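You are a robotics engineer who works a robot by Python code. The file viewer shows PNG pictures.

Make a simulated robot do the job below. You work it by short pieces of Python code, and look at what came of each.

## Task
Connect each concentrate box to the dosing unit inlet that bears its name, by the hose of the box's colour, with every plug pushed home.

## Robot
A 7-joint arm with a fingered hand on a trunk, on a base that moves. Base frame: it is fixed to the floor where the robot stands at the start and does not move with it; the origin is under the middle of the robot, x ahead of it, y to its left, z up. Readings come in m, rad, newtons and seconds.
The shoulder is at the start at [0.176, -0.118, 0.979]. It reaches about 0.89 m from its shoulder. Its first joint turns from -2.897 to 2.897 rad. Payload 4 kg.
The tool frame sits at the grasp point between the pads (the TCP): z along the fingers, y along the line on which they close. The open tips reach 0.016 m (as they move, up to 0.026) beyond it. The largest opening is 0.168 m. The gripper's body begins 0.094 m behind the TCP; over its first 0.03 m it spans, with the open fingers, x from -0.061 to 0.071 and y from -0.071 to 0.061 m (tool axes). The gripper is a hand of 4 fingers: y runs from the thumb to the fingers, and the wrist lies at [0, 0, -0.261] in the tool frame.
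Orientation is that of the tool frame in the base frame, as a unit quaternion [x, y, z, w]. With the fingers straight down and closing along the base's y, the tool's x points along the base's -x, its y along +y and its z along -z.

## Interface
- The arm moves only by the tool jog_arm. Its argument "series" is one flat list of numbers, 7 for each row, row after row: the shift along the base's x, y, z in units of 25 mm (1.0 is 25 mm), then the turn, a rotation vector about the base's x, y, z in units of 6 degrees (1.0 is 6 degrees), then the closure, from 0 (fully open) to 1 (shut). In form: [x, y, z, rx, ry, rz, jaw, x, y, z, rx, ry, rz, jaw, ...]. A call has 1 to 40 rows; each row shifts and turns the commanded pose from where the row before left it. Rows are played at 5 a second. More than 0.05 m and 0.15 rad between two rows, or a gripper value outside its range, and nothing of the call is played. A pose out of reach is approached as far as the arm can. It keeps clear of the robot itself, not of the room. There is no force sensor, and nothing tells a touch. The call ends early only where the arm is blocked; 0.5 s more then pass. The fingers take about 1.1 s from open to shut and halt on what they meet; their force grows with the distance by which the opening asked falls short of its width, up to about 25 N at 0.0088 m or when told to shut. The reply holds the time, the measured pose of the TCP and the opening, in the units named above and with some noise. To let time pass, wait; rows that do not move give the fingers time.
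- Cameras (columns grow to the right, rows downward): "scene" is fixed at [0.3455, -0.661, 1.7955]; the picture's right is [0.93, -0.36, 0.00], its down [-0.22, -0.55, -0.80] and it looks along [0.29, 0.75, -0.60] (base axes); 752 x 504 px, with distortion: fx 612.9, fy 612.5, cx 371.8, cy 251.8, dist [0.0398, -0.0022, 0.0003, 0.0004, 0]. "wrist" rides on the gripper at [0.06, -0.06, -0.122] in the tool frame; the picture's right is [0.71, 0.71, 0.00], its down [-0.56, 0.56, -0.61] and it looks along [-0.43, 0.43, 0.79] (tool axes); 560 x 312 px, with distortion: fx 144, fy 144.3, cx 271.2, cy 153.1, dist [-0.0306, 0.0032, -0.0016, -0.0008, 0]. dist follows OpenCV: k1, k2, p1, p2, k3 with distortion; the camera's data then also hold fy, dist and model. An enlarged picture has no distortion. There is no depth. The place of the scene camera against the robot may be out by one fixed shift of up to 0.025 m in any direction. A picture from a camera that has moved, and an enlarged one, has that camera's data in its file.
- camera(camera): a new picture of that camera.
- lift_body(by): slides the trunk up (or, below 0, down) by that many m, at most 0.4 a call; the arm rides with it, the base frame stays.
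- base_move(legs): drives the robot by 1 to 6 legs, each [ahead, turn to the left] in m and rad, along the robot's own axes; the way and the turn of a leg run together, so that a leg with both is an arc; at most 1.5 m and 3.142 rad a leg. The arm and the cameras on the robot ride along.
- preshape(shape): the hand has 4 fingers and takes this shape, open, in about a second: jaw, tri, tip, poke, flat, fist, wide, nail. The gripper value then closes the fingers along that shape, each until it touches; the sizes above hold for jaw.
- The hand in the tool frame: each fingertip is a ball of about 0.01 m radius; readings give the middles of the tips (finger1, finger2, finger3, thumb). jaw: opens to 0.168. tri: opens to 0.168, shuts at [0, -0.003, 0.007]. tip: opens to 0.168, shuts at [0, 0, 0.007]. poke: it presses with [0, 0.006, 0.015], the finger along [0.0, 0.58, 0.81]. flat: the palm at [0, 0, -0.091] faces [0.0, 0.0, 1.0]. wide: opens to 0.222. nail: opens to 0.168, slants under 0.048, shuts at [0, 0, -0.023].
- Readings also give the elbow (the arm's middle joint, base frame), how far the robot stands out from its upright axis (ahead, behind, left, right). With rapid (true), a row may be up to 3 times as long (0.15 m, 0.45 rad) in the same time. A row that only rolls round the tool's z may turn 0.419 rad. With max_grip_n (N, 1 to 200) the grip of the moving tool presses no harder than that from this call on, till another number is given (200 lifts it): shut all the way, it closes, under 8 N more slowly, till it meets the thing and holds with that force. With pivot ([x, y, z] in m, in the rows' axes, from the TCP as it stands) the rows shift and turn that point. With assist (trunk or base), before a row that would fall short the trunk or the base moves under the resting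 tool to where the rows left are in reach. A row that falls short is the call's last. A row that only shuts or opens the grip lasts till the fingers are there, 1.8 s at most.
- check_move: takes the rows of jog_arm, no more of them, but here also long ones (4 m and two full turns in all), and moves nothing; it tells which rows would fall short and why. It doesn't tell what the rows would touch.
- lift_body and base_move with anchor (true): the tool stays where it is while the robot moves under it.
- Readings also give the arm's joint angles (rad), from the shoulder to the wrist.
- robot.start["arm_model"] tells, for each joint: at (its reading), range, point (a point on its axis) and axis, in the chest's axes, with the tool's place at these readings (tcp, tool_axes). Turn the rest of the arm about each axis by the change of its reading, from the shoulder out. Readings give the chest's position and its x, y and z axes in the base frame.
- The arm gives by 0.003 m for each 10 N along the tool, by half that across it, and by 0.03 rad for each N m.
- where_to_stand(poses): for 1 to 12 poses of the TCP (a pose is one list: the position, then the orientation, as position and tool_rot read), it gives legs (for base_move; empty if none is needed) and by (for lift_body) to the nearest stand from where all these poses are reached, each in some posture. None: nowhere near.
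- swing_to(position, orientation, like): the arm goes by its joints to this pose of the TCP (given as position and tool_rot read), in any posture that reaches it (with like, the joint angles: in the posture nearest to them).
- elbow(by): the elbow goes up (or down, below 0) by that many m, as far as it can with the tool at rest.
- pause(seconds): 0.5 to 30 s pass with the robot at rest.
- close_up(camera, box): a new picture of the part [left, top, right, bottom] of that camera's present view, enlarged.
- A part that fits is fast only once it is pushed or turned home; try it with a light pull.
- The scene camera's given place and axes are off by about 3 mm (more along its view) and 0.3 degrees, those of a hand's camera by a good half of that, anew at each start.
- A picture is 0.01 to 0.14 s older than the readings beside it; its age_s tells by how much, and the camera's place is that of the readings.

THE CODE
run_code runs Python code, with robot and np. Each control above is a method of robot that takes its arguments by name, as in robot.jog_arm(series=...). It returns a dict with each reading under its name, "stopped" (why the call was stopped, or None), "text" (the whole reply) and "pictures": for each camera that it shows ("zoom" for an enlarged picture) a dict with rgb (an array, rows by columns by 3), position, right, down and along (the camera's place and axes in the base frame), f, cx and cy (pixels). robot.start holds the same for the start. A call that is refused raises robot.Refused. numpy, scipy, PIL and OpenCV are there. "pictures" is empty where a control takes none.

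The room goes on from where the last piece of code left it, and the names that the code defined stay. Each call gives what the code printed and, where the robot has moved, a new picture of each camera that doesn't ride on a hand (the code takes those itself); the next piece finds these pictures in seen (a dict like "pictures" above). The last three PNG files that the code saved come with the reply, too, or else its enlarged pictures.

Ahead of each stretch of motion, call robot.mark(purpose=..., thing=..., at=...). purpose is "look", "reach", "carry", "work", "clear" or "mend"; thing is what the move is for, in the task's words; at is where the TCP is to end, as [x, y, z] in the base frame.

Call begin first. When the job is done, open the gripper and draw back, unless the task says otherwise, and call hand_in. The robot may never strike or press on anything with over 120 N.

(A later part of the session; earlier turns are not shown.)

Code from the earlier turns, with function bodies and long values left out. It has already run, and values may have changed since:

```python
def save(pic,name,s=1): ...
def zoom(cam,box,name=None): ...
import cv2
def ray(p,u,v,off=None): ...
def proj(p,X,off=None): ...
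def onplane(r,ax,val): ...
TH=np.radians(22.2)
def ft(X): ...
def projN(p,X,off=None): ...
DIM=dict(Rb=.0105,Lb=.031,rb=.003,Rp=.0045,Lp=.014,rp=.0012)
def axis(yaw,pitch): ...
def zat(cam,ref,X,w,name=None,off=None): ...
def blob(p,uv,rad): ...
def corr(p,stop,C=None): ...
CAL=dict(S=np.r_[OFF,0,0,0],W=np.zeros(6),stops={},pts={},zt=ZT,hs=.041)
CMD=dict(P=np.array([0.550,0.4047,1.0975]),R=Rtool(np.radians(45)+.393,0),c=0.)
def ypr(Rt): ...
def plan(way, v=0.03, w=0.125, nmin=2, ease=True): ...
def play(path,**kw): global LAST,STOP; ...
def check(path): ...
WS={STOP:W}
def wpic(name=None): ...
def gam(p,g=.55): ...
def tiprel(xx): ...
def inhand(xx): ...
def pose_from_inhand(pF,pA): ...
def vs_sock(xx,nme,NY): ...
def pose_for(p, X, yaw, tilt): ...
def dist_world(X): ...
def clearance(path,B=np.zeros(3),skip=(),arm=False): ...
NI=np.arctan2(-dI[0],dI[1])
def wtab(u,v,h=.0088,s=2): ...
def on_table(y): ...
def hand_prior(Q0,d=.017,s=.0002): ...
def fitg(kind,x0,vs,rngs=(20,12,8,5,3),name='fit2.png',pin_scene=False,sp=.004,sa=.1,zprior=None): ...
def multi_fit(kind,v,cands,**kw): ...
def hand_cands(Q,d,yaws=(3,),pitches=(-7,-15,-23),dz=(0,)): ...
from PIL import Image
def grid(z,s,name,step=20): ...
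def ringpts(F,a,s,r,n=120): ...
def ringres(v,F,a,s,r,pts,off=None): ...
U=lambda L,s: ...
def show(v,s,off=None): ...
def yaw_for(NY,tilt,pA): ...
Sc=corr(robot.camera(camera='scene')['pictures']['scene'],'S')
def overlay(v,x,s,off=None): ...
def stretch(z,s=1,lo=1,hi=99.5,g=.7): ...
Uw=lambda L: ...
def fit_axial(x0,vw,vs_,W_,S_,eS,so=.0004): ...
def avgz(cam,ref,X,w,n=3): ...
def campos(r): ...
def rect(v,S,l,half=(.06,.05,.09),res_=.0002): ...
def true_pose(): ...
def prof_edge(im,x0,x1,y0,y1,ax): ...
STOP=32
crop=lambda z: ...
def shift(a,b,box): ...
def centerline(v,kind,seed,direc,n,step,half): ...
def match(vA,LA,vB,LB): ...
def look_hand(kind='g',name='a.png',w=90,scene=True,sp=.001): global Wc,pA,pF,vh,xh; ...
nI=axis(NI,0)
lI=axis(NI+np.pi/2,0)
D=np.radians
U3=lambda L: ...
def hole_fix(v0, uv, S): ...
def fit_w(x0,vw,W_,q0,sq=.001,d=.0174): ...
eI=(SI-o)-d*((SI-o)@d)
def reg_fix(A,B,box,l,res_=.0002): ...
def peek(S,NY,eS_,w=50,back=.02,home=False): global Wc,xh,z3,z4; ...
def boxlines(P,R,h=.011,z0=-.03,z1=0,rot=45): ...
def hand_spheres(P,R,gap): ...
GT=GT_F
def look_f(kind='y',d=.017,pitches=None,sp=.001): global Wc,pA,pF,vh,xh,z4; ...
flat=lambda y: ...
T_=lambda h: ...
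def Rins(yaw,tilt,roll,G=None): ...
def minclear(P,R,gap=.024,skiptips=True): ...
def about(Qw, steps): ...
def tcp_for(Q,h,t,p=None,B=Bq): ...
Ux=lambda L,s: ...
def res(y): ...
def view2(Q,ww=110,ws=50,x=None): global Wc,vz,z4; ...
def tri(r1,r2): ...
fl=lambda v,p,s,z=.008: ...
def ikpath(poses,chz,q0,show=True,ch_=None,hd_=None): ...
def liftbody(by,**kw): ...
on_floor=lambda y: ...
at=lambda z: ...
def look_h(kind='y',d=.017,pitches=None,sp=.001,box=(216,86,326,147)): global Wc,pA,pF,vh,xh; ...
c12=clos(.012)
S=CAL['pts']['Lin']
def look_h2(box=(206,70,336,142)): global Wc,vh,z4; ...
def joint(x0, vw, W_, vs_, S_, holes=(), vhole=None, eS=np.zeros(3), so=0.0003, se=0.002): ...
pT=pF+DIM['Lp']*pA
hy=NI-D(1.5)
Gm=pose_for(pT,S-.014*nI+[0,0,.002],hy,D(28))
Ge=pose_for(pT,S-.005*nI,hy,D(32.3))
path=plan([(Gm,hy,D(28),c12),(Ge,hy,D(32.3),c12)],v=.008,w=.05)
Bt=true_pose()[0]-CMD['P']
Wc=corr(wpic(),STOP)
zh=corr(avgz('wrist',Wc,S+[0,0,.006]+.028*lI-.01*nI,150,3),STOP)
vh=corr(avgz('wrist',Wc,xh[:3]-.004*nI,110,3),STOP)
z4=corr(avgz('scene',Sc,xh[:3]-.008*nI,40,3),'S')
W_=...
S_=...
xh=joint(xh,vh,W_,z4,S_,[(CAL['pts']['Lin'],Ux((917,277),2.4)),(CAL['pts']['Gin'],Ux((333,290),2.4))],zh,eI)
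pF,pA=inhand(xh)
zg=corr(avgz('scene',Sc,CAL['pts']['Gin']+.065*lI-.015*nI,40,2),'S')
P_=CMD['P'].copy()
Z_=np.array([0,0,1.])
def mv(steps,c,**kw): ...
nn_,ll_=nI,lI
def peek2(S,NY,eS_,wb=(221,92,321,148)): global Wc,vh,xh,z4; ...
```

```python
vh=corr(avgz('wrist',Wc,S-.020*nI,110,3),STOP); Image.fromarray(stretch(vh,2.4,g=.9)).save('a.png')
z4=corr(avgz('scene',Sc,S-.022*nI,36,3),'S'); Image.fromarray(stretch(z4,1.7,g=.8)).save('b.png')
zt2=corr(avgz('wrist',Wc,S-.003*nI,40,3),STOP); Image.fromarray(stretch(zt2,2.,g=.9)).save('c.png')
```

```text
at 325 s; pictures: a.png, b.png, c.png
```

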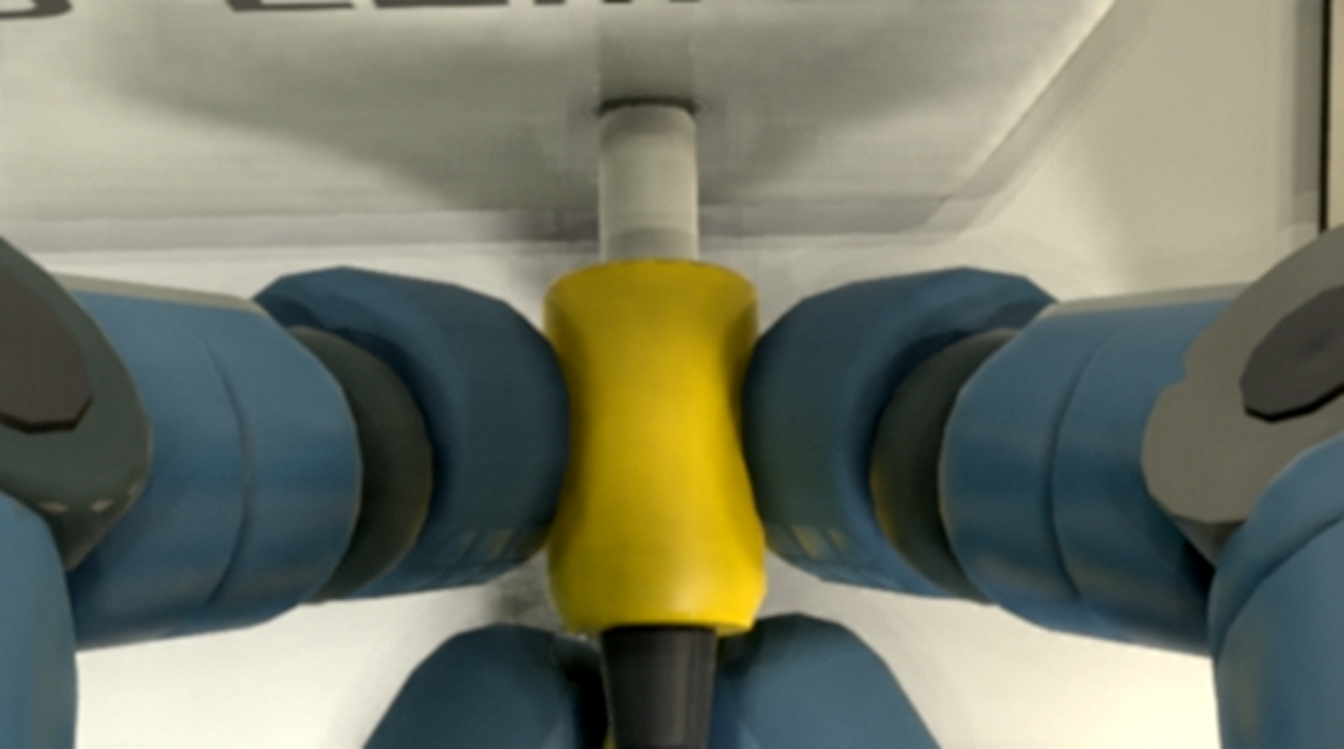

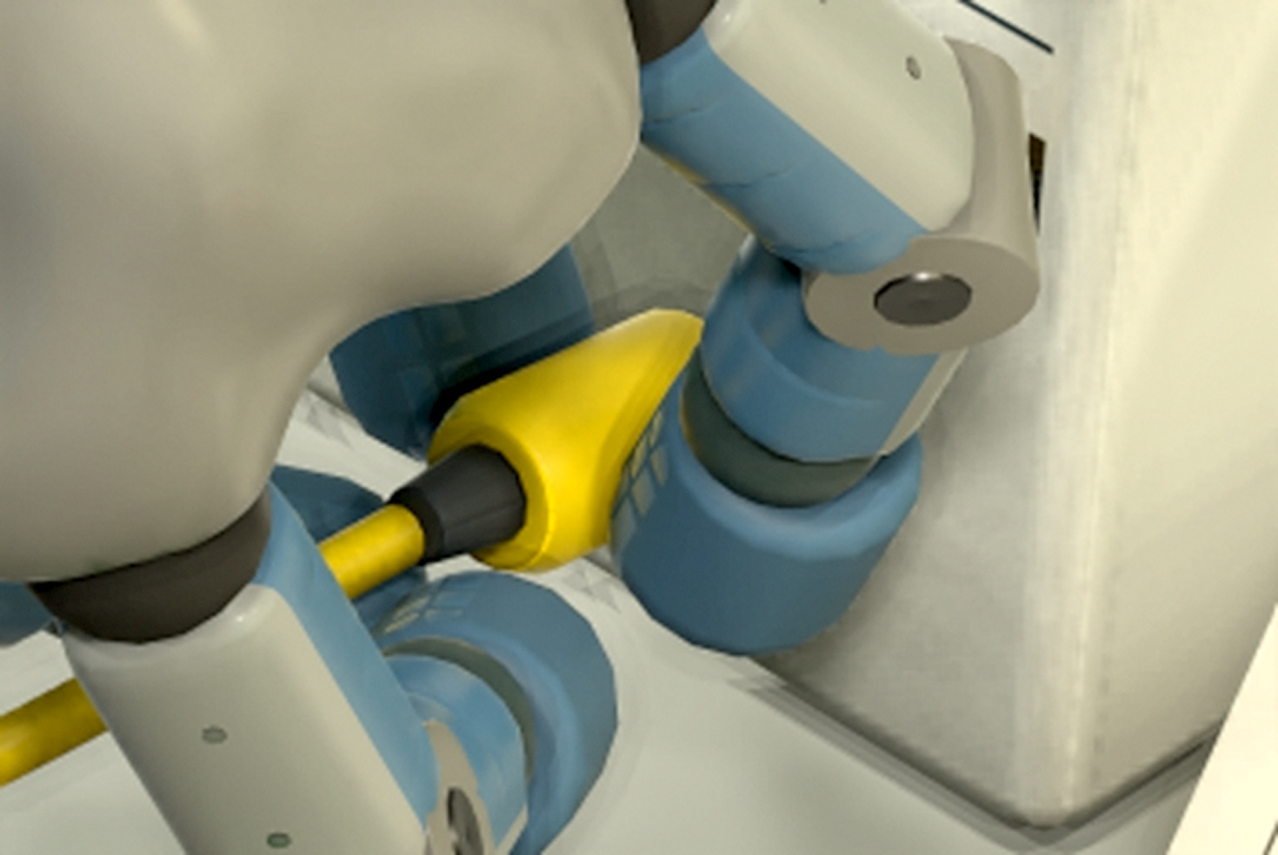

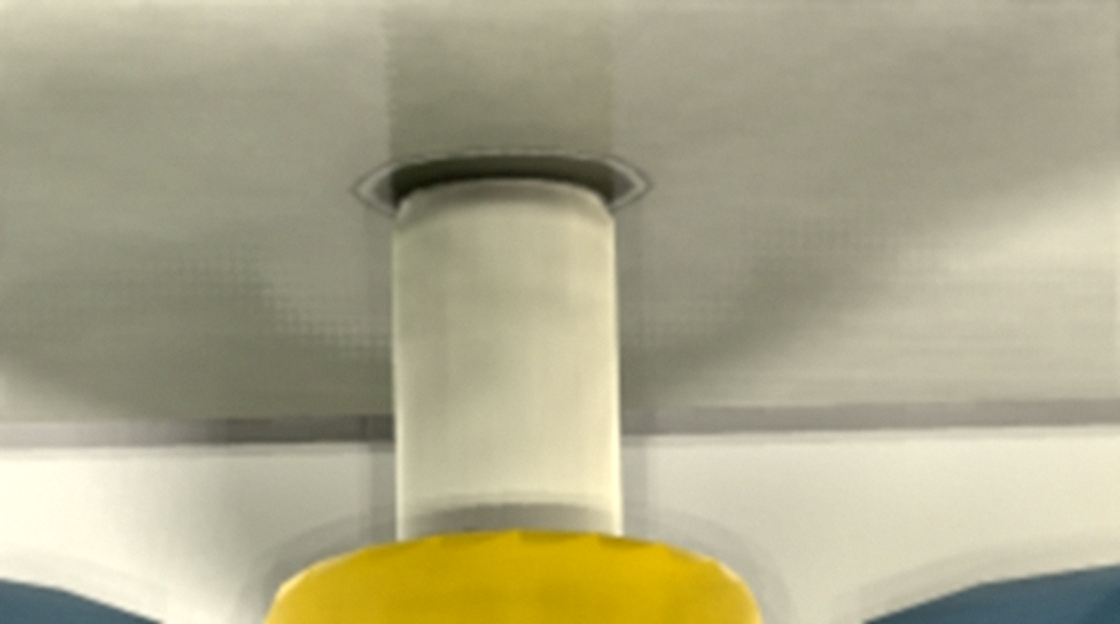

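```python
W_={'pin':Ux([(598,150),(599,200),(600,255),(696,150),(697,200),(698,255)],2.4),
    'sil':Ux([(545,305),(546,335),(558,280),(600,264),(650,260),(700,263),(742,276),(757,302),(758,340),(550,585),(766,580),(580,633),(740,632)],2.4),
    'base':Ux([(602,631),(660,626),(716,630)],2.4)}
S_={'sil':Ux([(465,395),(520,370),(590,336),(630,318),(655,309),(695,315),(428,460),(437,428),(510,568),(540,571),(575,560),(608,544)],1.7),'base':Ux([(478,446),(505,458),(523,490),(522,525)],1.7),'rel':Ux([(390,498),(425,560)],1.7)}
zh=corr(avgz('wrist',Wc,S+[0,0,.006]+.028*lI-.01*nI,150,3),STOP); hG,_=blob(zh,proj(zh,CAL['pts']['Gin'])+[-5,-6],14)
hL=proj(zh,onplane(ray(zt2,*Ux((502,187),2)),2,.845)); print(hL,hG)
xh=joint(pose_from_inhand(pF,pA),vh,W_,z4,S_,[(CAL['pts']['Lin'],hL),(CAL['pts']['Gin'],hG)],zh,eI)
pF,pA=inhand(xh); tiprel(xh); vs_sock(xh,'Lin',NI); print(true_pose()[0]-CMD['P'])
im=overlay(zt2,xh,2,CAL['stops'][STOP][:3])
cv2.polylines(im,[np.round(((projN(zt2,ringpts(S,nI,0,.0045),CAL['stops'][STOP][:3])+.5)*2-.5)*16).astype(np.int32)],True,(0,255,255),1,cv2.LINE_AA,4); Image.fromarray(im).save('c.png')
```

```text
[384.699  116.2271] [142.7059 121.4706]
res [-0.3 -0.8  0.9  0.6  0.2  0.2  0.7 -0.4 -0.6 -0.5  0.2  0.2  1.2  0.1
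  0.1  0.1 -0.3 -0.4 -0.4  0.1 -1.   0.5  0.5 -0.1 -0.1 -0.5 -0.1  0.9
  0.1 -0.7 -2.1 -0.4  1.4  1.5 -1.8 -1.3 -1.5 -1.4 -0.2 -1.7 -0.6 -1.2
  0.2 -0.5 -0.6  0.7  0.3  0.3  0.9 -0.6 -0.8]
e mm [-1.2 -2.3  0.4] scene [-0.15 -0.18] bias [0.7 0.3] sd mm [0.14 0.17 0.45] deg [0.3 0.6]
in hand: F [ 0.0282  0.0015 -0.0151] yaw 1.7 pitch -38.5
  tip along -0.0154 lat -0.0164 up -0.0017
  tip along -0.0368 lat -0.0089 up -0.0130
  tip along -0.0373 lat 0.0088 up -0.0137
  tip along -0.0151 lat 0.0141 up -0.0010
tip vs socket mm: along -0.0 left 0.0 up -1.5 | yaw -0.0 pitch -6.5
[-0.0052 -0.0022 -0.0015]
at 325 s; pictures: a.png, c.png
```

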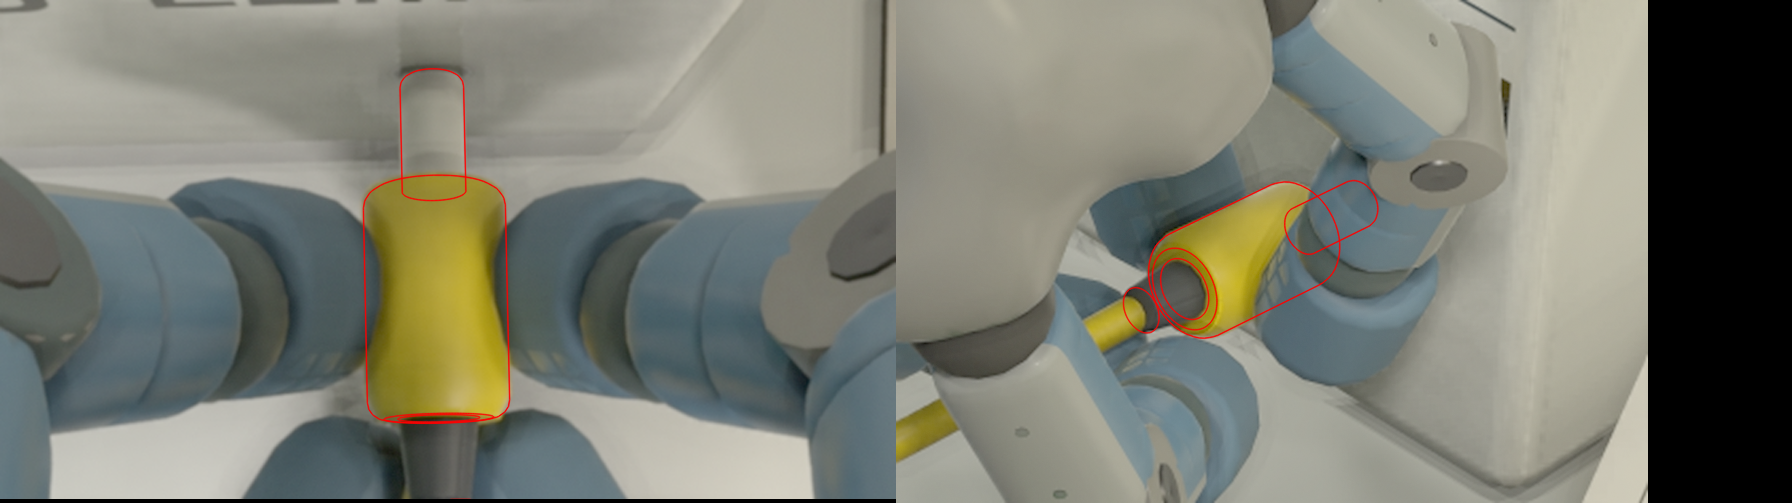

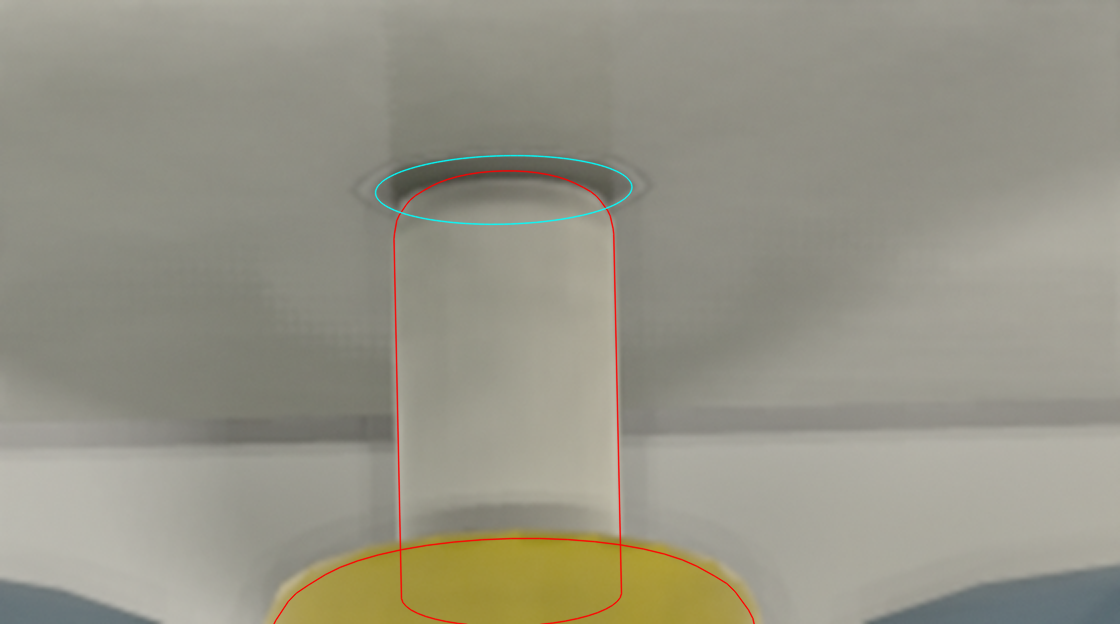

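```python
pT=pF+.0005*pA+DIM['Lp']*pA; Tw=CMD['P']+CMD['R']@GT@pT; hh=np.degrees(ypr(CMD['R'])[0]-TH)
path=about(Tw,[(-.0035*nI,hh,32.3,c12),(-.0055*nI+.0008*Z_,hh,33.3,c12),(-.006*nI+.0016*Z_,hh,34.3,c12)])
clearance(path,Bt,arm=True); clearance([(path[-1][0]+.0165*nI-.002*Z_,path[-1][1],c12)],Bt,arm=True)
robot.mark(purpose='mend',thing='yellow plug: lift the pin off the rim of the LEMON inlet',at=path[-1][0].tolist())
play(path,max_grip_n=7)
def shots(S,n_,l_,side=.028):
    global Wc,vh,z4,zt2,zh
    Wc=corr(wpic(),STOP)
    vh=corr(avgz('wrist',Wc,S-.020*n_,110,3),STOP); Image.fromarray(stretch(vh,2.4,g=.9)).save('a.png')
    z4=corr(avgz('scene',Sc,S-.022*n_,36,3),'S'); Image.fromarray(stretch(z4,1.7,g=.8)).save('b.png')
    zt2=corr(avgz('wrist',Wc,S-.003*n_,40,3),STOP); Image.fromarray(stretch(zt2,2.,g=.9)).save('c.png')
    zh=corr(avgz('wrist',Wc,S+[0,0,.006]+side*l_-.01*n_,150,3),STOP)
shots(S,nI,lI)
```

```text
clear mm: {'blue': (0, 'wrist', 2), 'du': (16, 'mid', 0), 'sign': (32, 'mid', 0), 'table': (18, 'tip', 2)} [-0.82  1.28  0.97  1.16 -0.26  0.44  2.11]
clear mm: {'blue': (3, 'wrist', 0), 'du': (4, 'mid', 0), 'sign': (23, 'mid', 0), 'table': (16, 'tip', 0)} [-0.77  1.21  1.    1.1  -0.25  0.46  2.13]
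stop 111 t 326.3 stopped None pos [0.9087 0.41   0.8426] err mm [-1.6  0.7 -1.9] rot err [-0.001   0.0059  0.0034] gap 0.0273
  q [-0.815, 1.274, 0.965, 1.166, -0.264, 0.447, 2.108] chest [0.1623, 0.1941, 1.0584] tips [[0.0217, -0.0001, 0.007], [-0.0001, 0.0119, 0.0024], [-0.0134, 0.0002, 0.0025], [0.0002, -0.0218, 0.0063]]
at 328 s; pictures: scene, a.png, b.png, c.png
```

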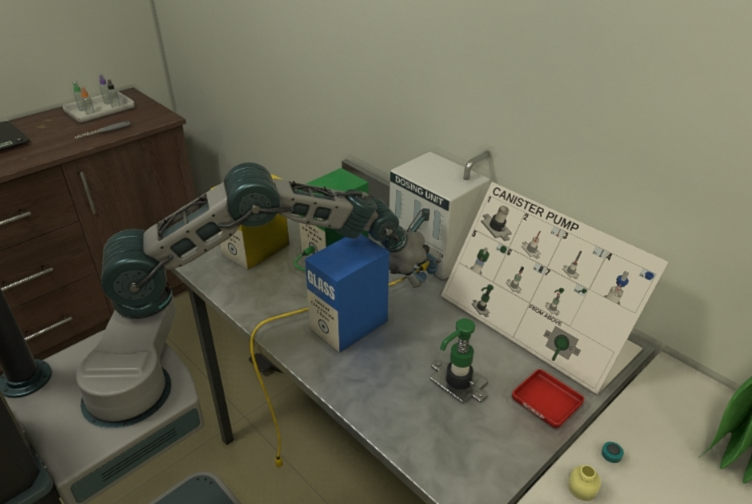

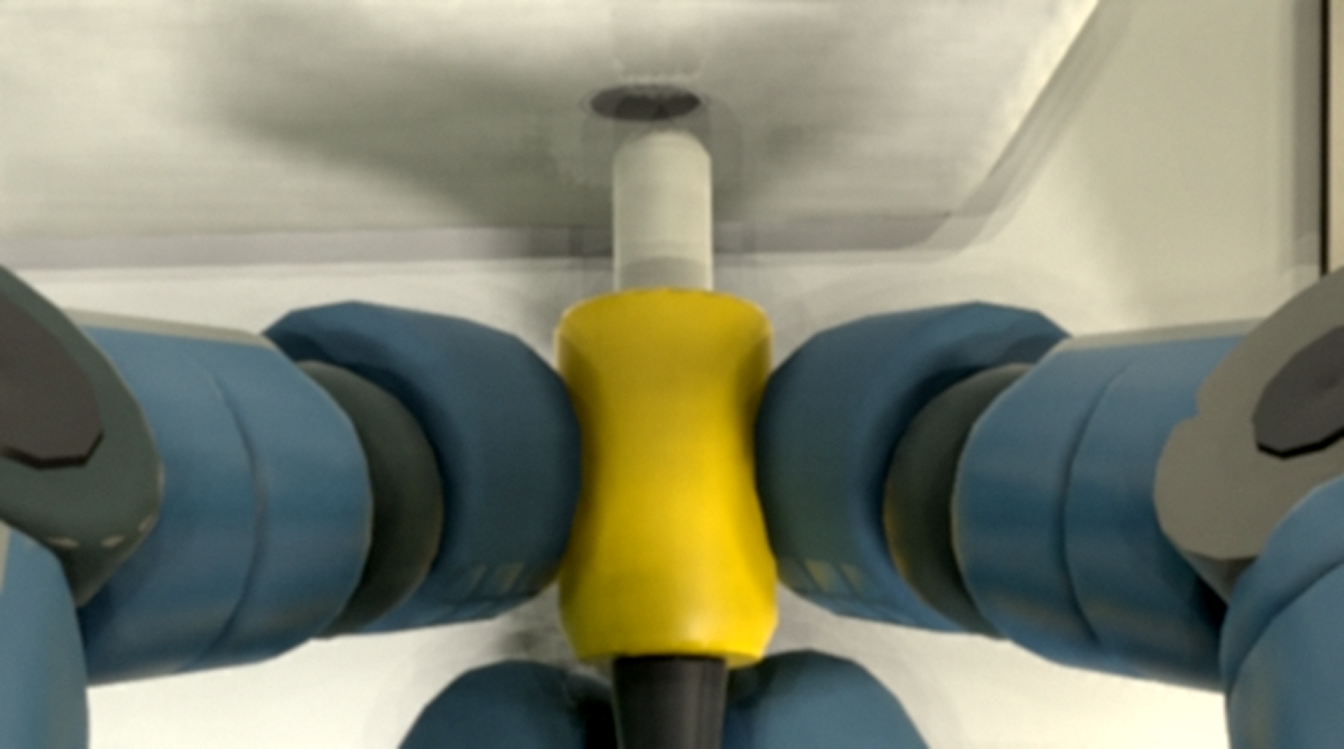

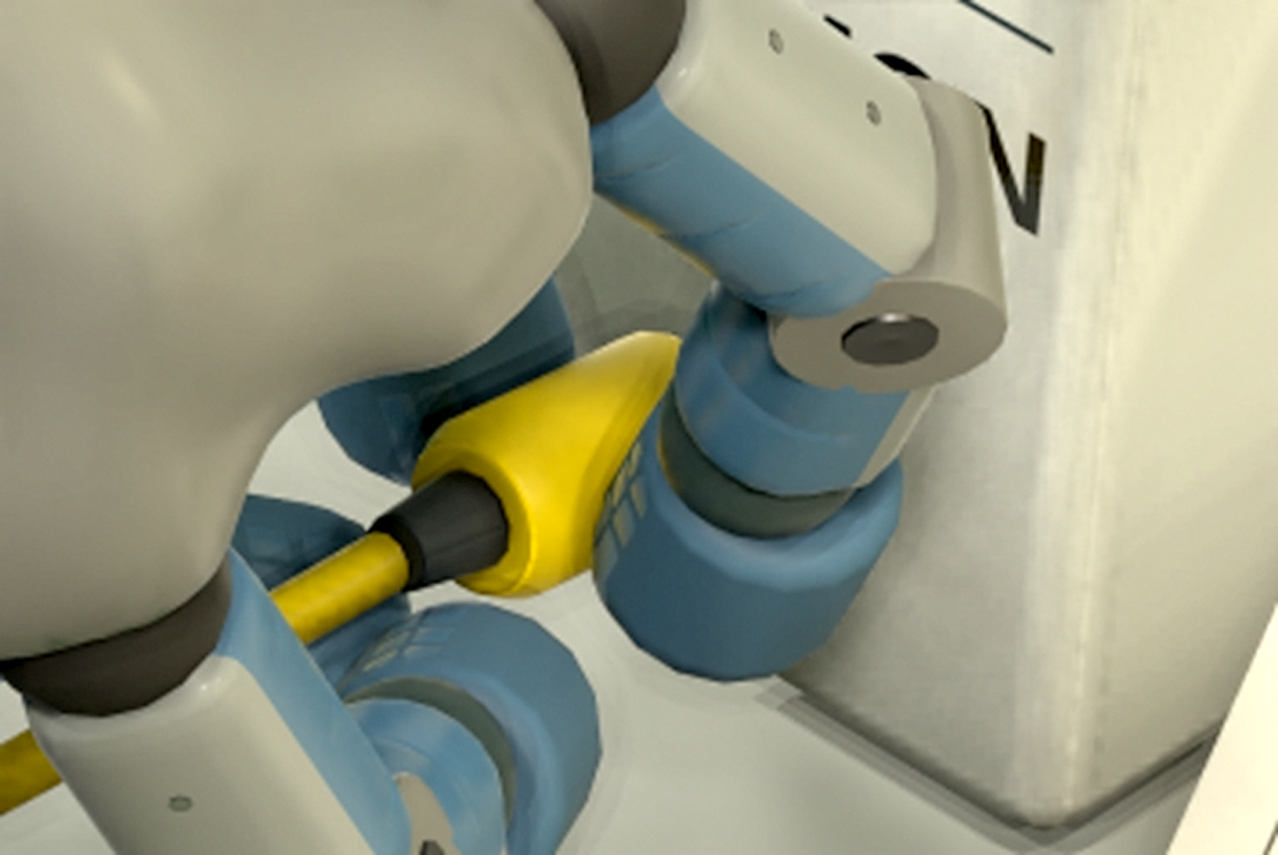

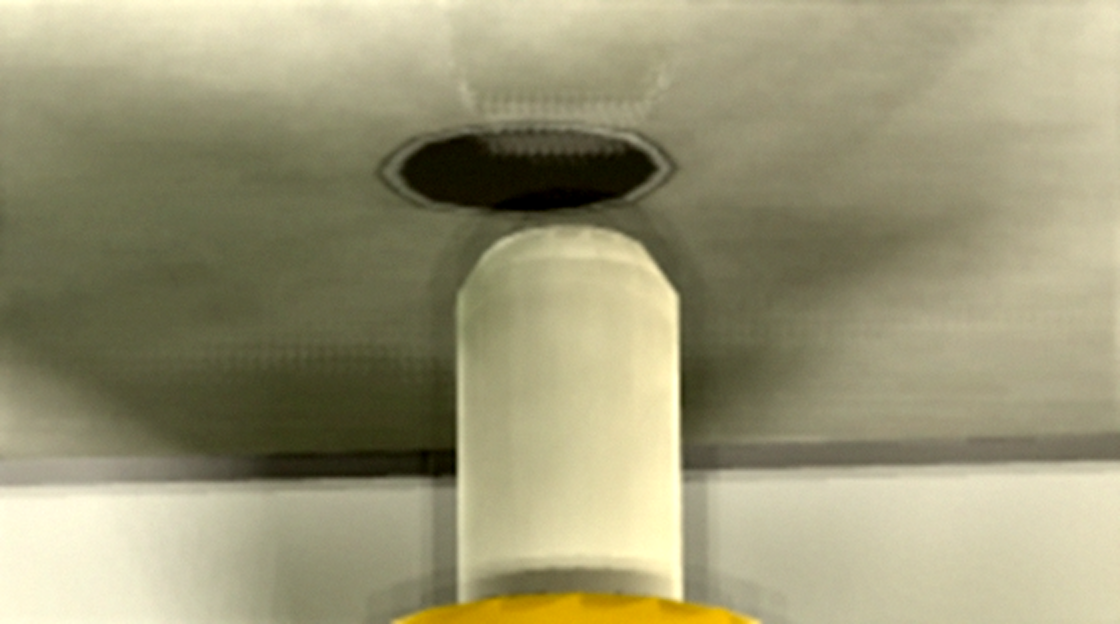

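```python
W_={'pin':Ux([(613,175),(614,230),(615,285),(711,170),(712,230),(713,285),(662,129)],2.4),
    'sil':Ux([(556,335),(557,365),(569,310),(612,293),(662,289),(712,292),(755,305),(771,332),(772,370),(560,612),(777,608),(590,664),(752,662)],2.4),
    'base':Ux([(613,661),(670,656),(726,660)],2.4)}
S_={'sil':Ux([(448,422),(505,393),(572,359),(612,341),(638,331),(676,336),(412,488),(421,455),(497,594),(527,596),(560,583),(592,567)],1.7),'base':Ux([(463,471),(490,483),(507,515),(506,550)],1.7),'rel':Ux([(372,526),(410,588)],1.7)}
hG,_=blob(zh,proj(zh,CAL['pts']['Gin'])+[-5,-6],14)
hL=proj(zh,onplane(ray(zt2,*Ux((528,168),2)),2,.845)); print(hL,hG)
xh=joint(pose_from_inhand(pF,pA),vh,W_,z4,S_,[(CAL['pts']['Lin'],hL),(CAL['pts']['Gin'],hG)],zh,eI)
pF,pA=inhand(xh); tiprel(xh); vs_sock(xh,'Lin',NI); print(true_pose()[0]-CMD['P'])
zc=corr(zat('scene',Sc,ft([.85,.03,1.02]),70),'S'); Image.fromarray(stretch(zc,1.6)).save('c.png')
```

```text
[384.9941 115.7758] [142.5743 121.4797]
res [ 0.3 -0.3  0.7  0.3 -0.2 -0.1  0.7 -0.3 -0.5 -0.4  0.2  0.8  1.1 -0.1
 -0.2 -0.3 -0.4 -0.3 -0.2  0.5  0.4 -1.3  0.6  0.1  0.2  0.3 -0.4 -0.2
  0.4  0.3 -0.9 -1.8 -0.   1.1  1.2 -1.5 -0.6 -1.  -1.3 -0.2 -1.6 -0.6
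 -1.1  0.4 -0.3 -0.5  0.9  0.2  0.4  1.4 -0.5 -1.3]
e mm [-1.2 -2.1  0.8] scene [-0.1  -0.16] bias [0.9 0.2] sd mm [0.15 0.17 0.46] deg [0.3 0.6]
in hand: F [ 0.028   0.0014 -0.0153] yaw 1.0 pitch -39.1
  tip along -0.0152 lat -0.0164 up -0.0016
  tip along -0.0366 lat -0.0092 up -0.0131
  tip along -0.0372 lat 0.0085 up -0.0138
  tip along -0.0152 lat 0.0141 up -0.0009
tip vs socket mm: along -3.1 left -1.3 up -1.2 | yaw -0.5 pitch -5.1
[-0.002  -0.0022 -0.0024]
at 328 s; pictures: a.png, c.png
```

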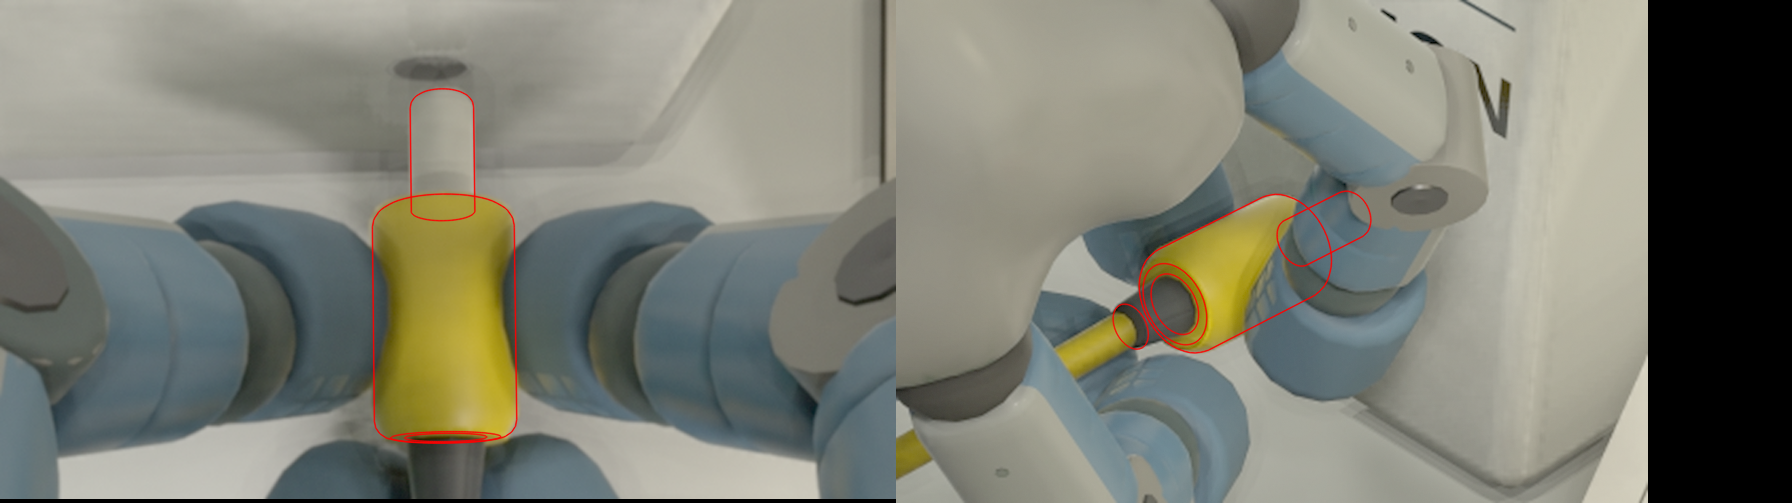

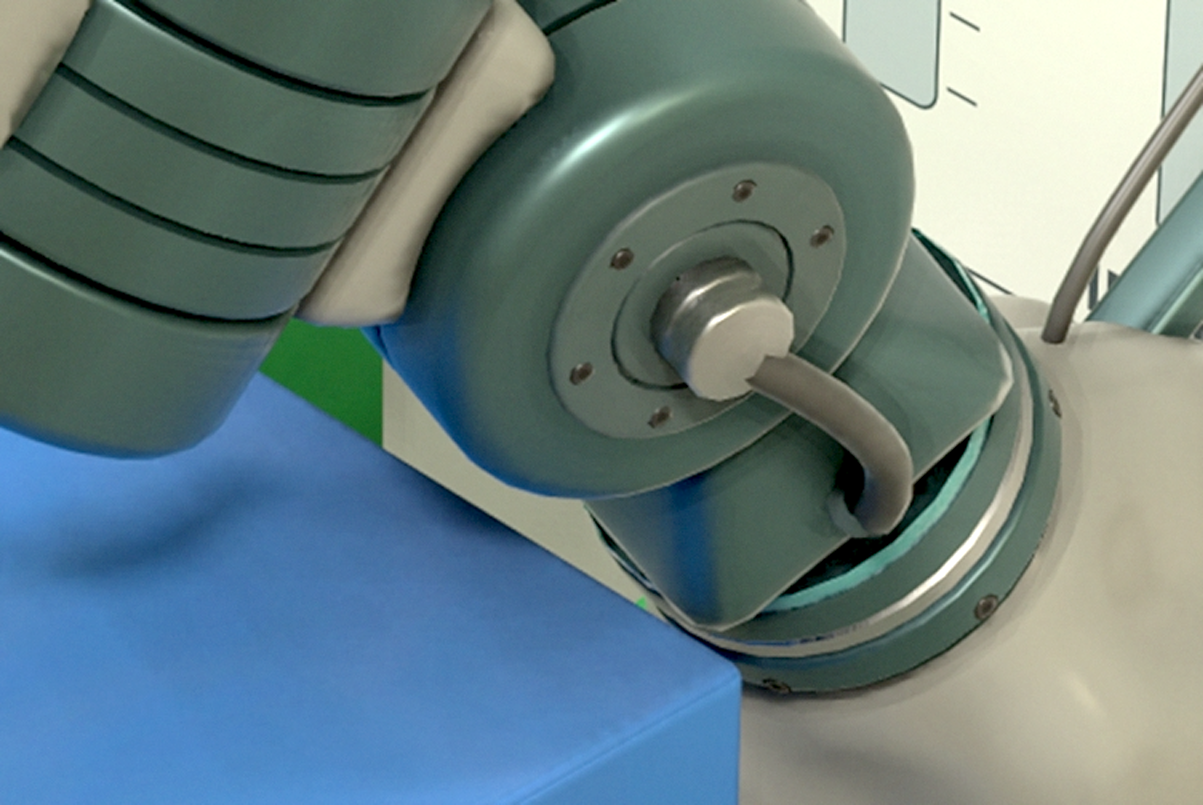

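```python
robot.mark(purpose='work',thing='yellow plug into the LEMON inlet',at=(CMD['P']+.017*nI).tolist())
z4o,vho,zt2o,xo=z4,vh,zt2,xh.copy()
mv([(.8,.8,1.2),(1.8,.8,1.3)],c12,max_grip_n=7)
shots(S,nI,lI)
d_,sc_=shift(z4o,z4,(240,190,380,360)); print('scene shift px',d_,sc_)
hL0=proj(zt2,S); print(hL0)
Image.fromarray(overlay(z4,np.r_[S-(DIM['Lp']+.0013)*axis(NI,D(-5)),NI,D(-5)],1.7,eI)).save('b.png')
```

```text
stop 112 t 328.4 stopped None pos [0.91   0.4104 0.8425] err mm [-1.6 -0.3 -3.3] rot err [-0.002   0.0085  0.0014] gap 0.0273
  q [-0.812, 1.265, 0.965, 1.161, -0.262, 0.452, 2.114] chest [0.1625, 0.1942, 1.0583] tips [[0.0217, -0.0001, 0.007], [-0.0001, 0.0119, 0.0024], [-0.0134, 0.0002, 0.0025], [0.0002, -0.0218, 0.0063]]
scene shift px [  1. -12.] 0.937
[282.7226 110.5924]
at 329 s; pictures: scene, a.png, c.png, b.png
```

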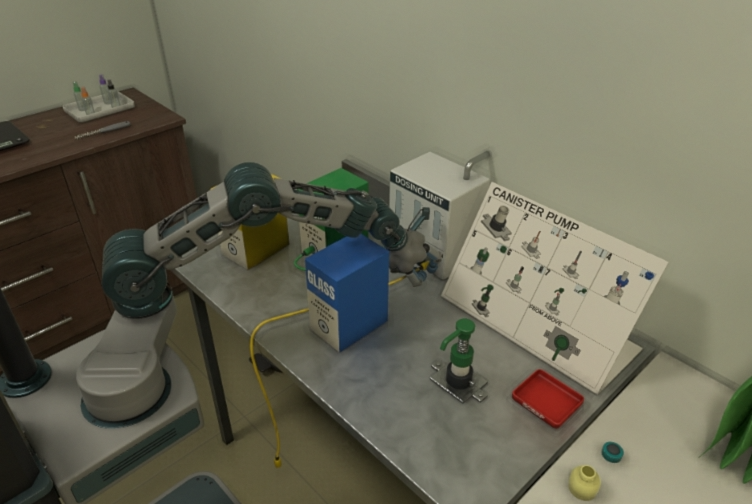

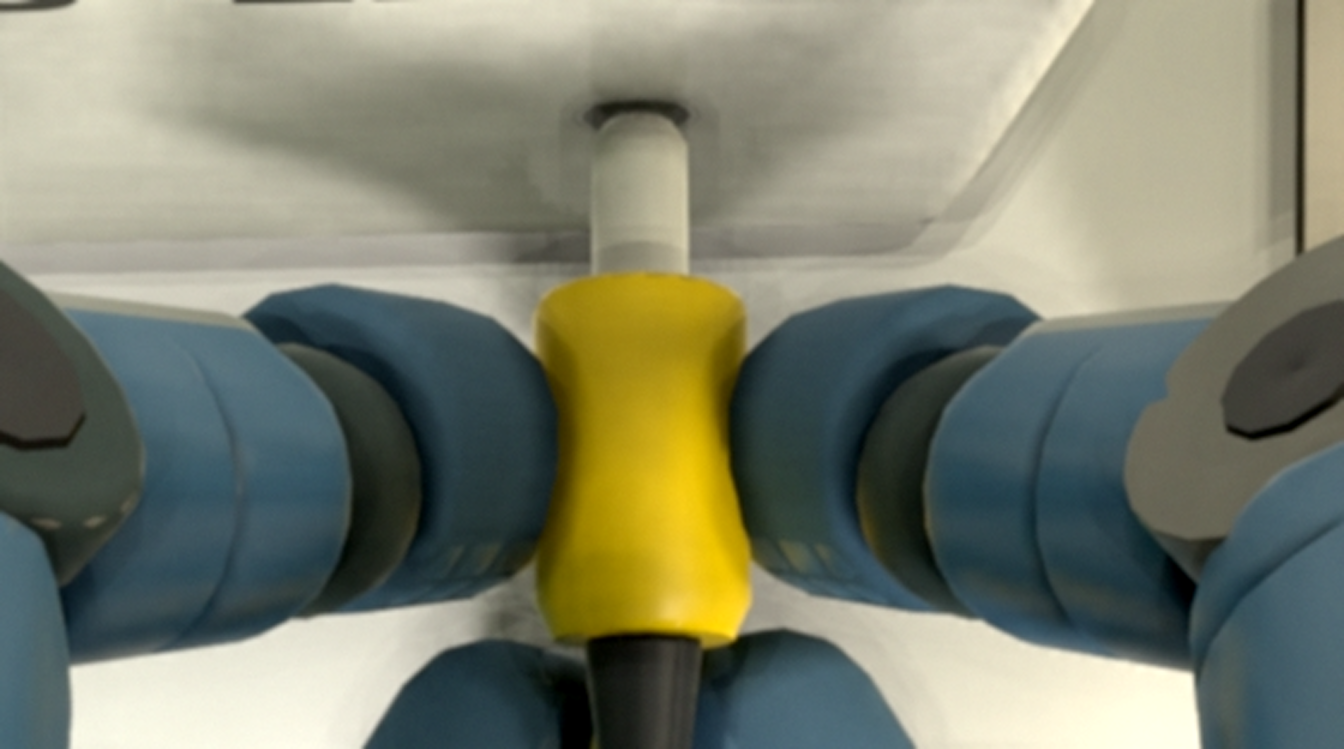

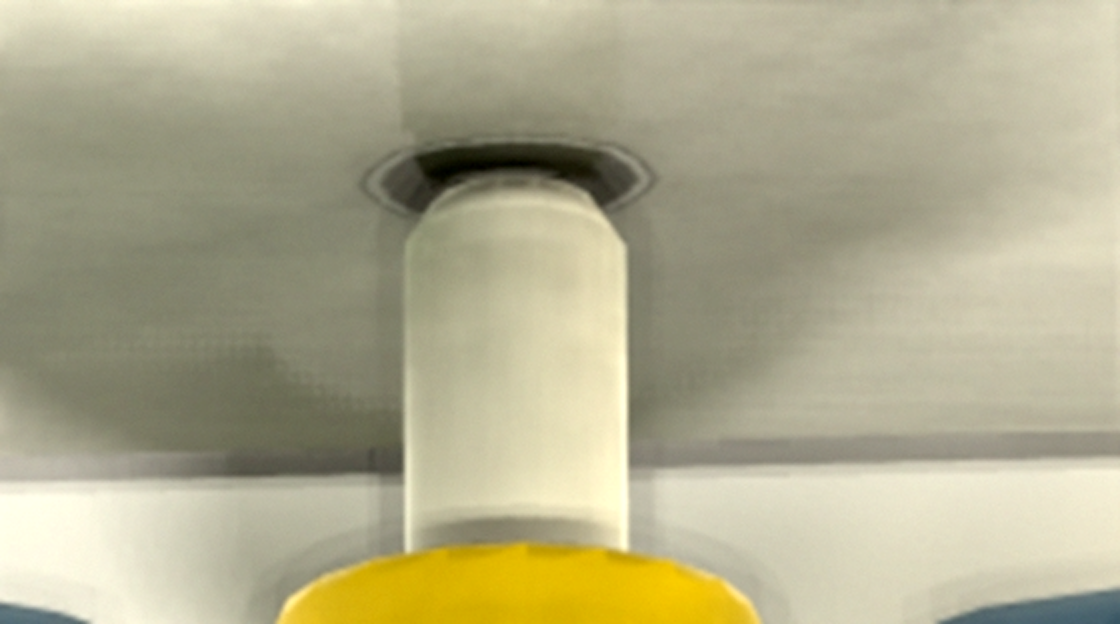

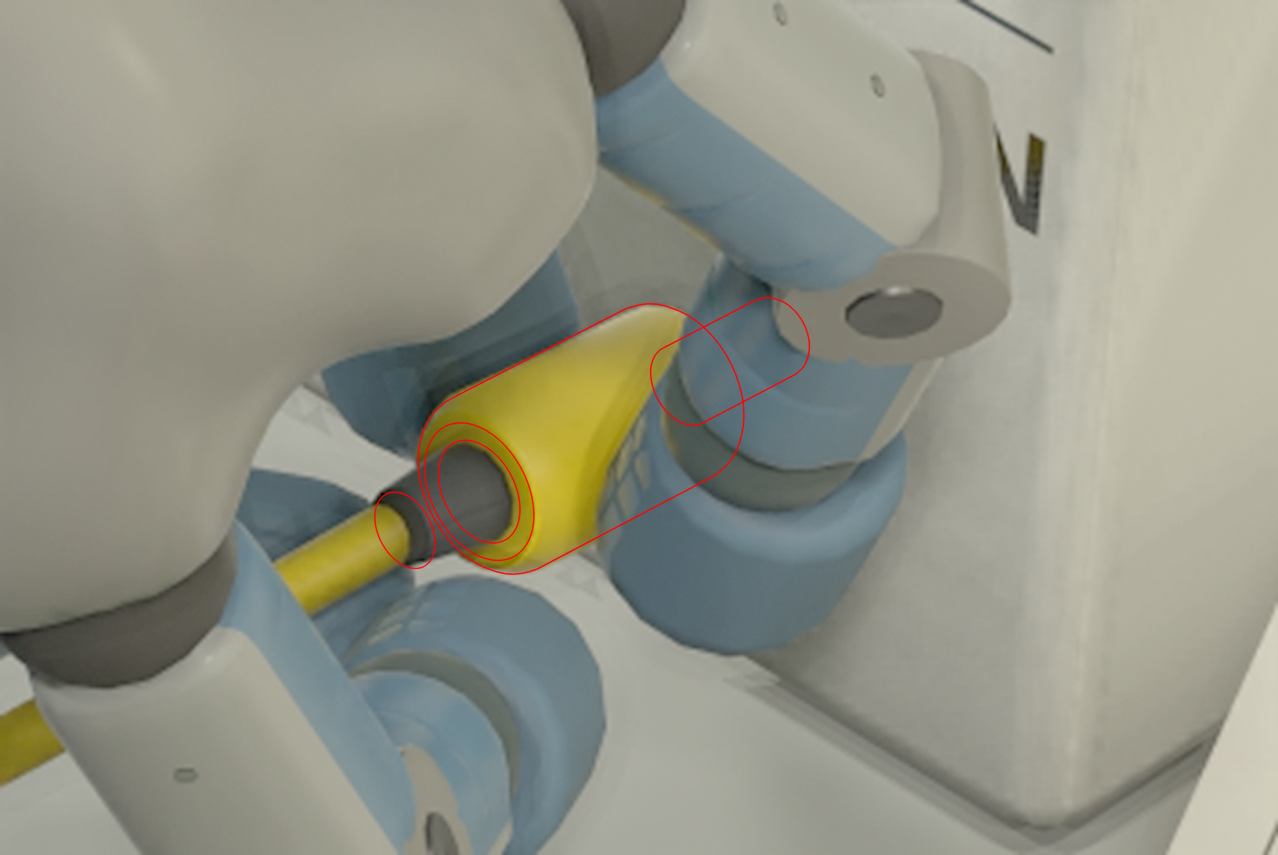

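```python
mv([(2,.2,.3),(4,.2,.3),(6.2,.2,.1)],c12,max_grip_n=7)
shots(S,nI,lI)
Image.fromarray(overlay(z4,np.r_[S+.0005*nI,NI,0],1.7,eI)).save('b.png')
```

```text
stop 113 t 330.0 stopped None pos [0.9144 0.4143 0.8432] err mm [-2.9  1.1 -2.7] rot err [0.0009 0.0055 0.0039] gap 0.0273
  q [-0.796, 1.243, 0.972, 1.143, -0.258, 0.461, 2.121] chest [0.1621, 0.1939, 1.0584] tips [[0.0217, -0.0001, 0.007], [-0.0001, 0.0119, 0.0024], [-0.0134, 0.0002, 0.0025], [0.0002, -0.0218, 0.0063]]
at 331 s; pictures: scene, a.png, c.png, b.png
```

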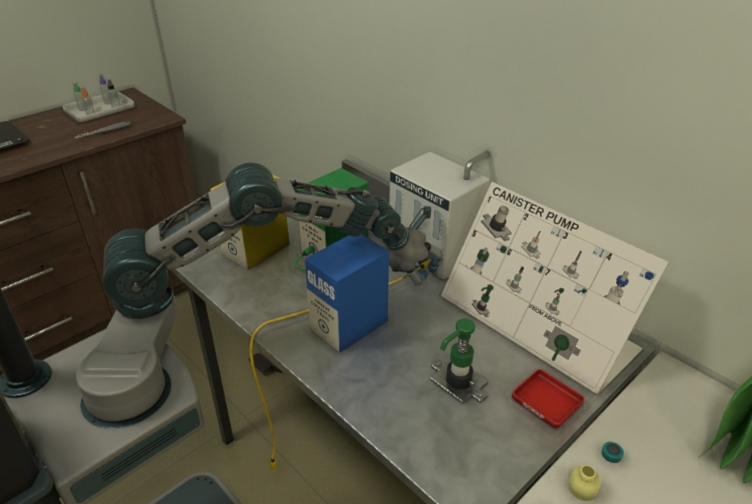

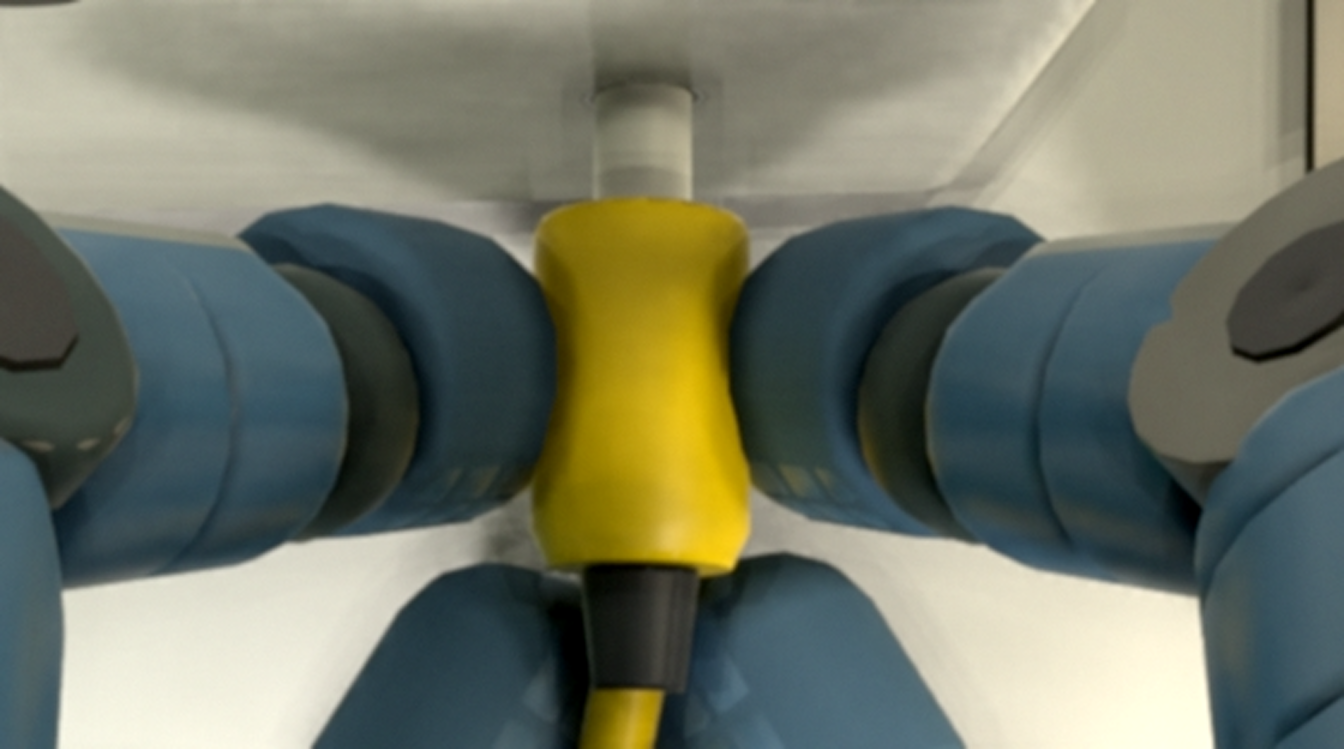

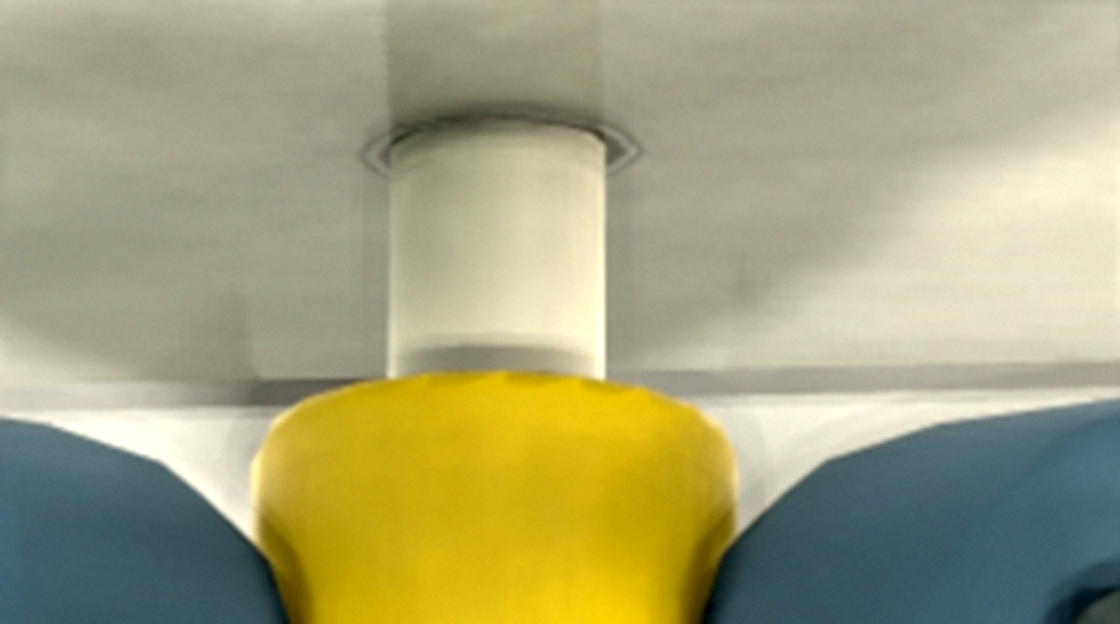

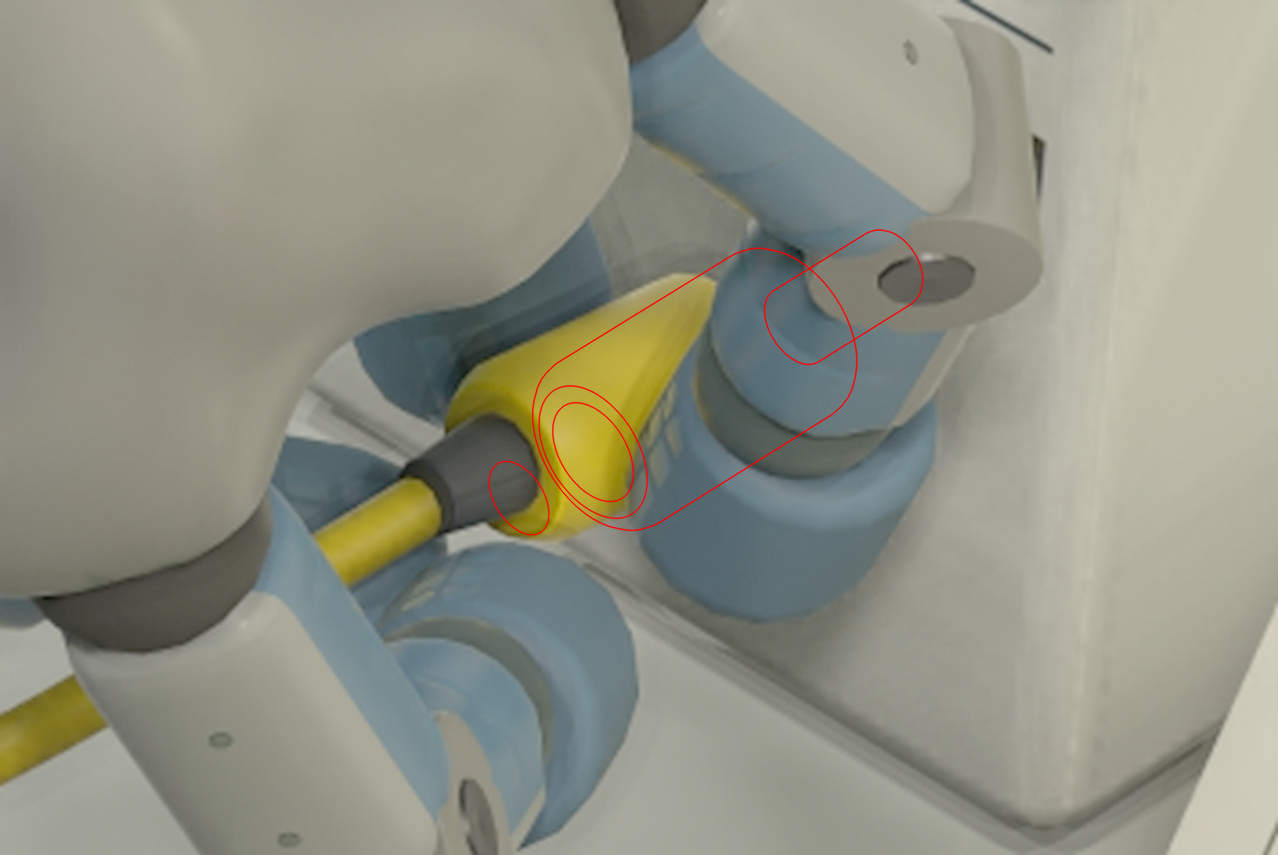

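```python
mv([(1,0,-1.),(2,0,-2.),(3,0,-2.3)],c12,max_grip_n=8)
mv([(1,0,0),(3.5,0,0),(6,0,0),(8,0,0)],c12,max_grip_n=12)
shots(S,nI,lI)
Image.fromarray(overlay(z4,np.r_[S+.0005*nI,NI,0],1.7,eI)).save('b.png'); save(gam(WS[STOP]),'c.png',2.5)
```

```text
stop 114 t 332.4 stopped None pos [0.9179 0.4144 0.8437] err mm [-2.2  0.   0.1] rot err [-0.0014  0.004   0.0031] gap 0.0276
  q [-0.785, 1.229, 0.981, 1.133, -0.257, 0.461, 2.122] chest [0.1619, 0.194, 1.0583] tips [[0.0212, 0.0001, 0.0058], [-0.0001, 0.0119, 0.0024], [-0.0128, -0.0004, 0.0027], [0.0002, -0.0218, 0.0063]]
stop 115 t 333.7 stopped None pos [0.9202 0.416  0.8429] err mm [-7.3 -1.4 -0.7] rot err [-0.001   0.0059  0.0034] gap 0.0269
  q [-0.771, 1.208, 0.991, 1.117, -0.251, 0.468, 2.129] chest [0.1611, 0.1938, 1.0586] tips [[0.0212, 0.0001, 0.0058], [-0.0002, 0.0103, 0.0005], [-0.0119, 0.0009, 0.0027], [0.0002, -0.0214, 0.0057]]
at 339 s; pictures: scene, a.png, b.png, c.png
```

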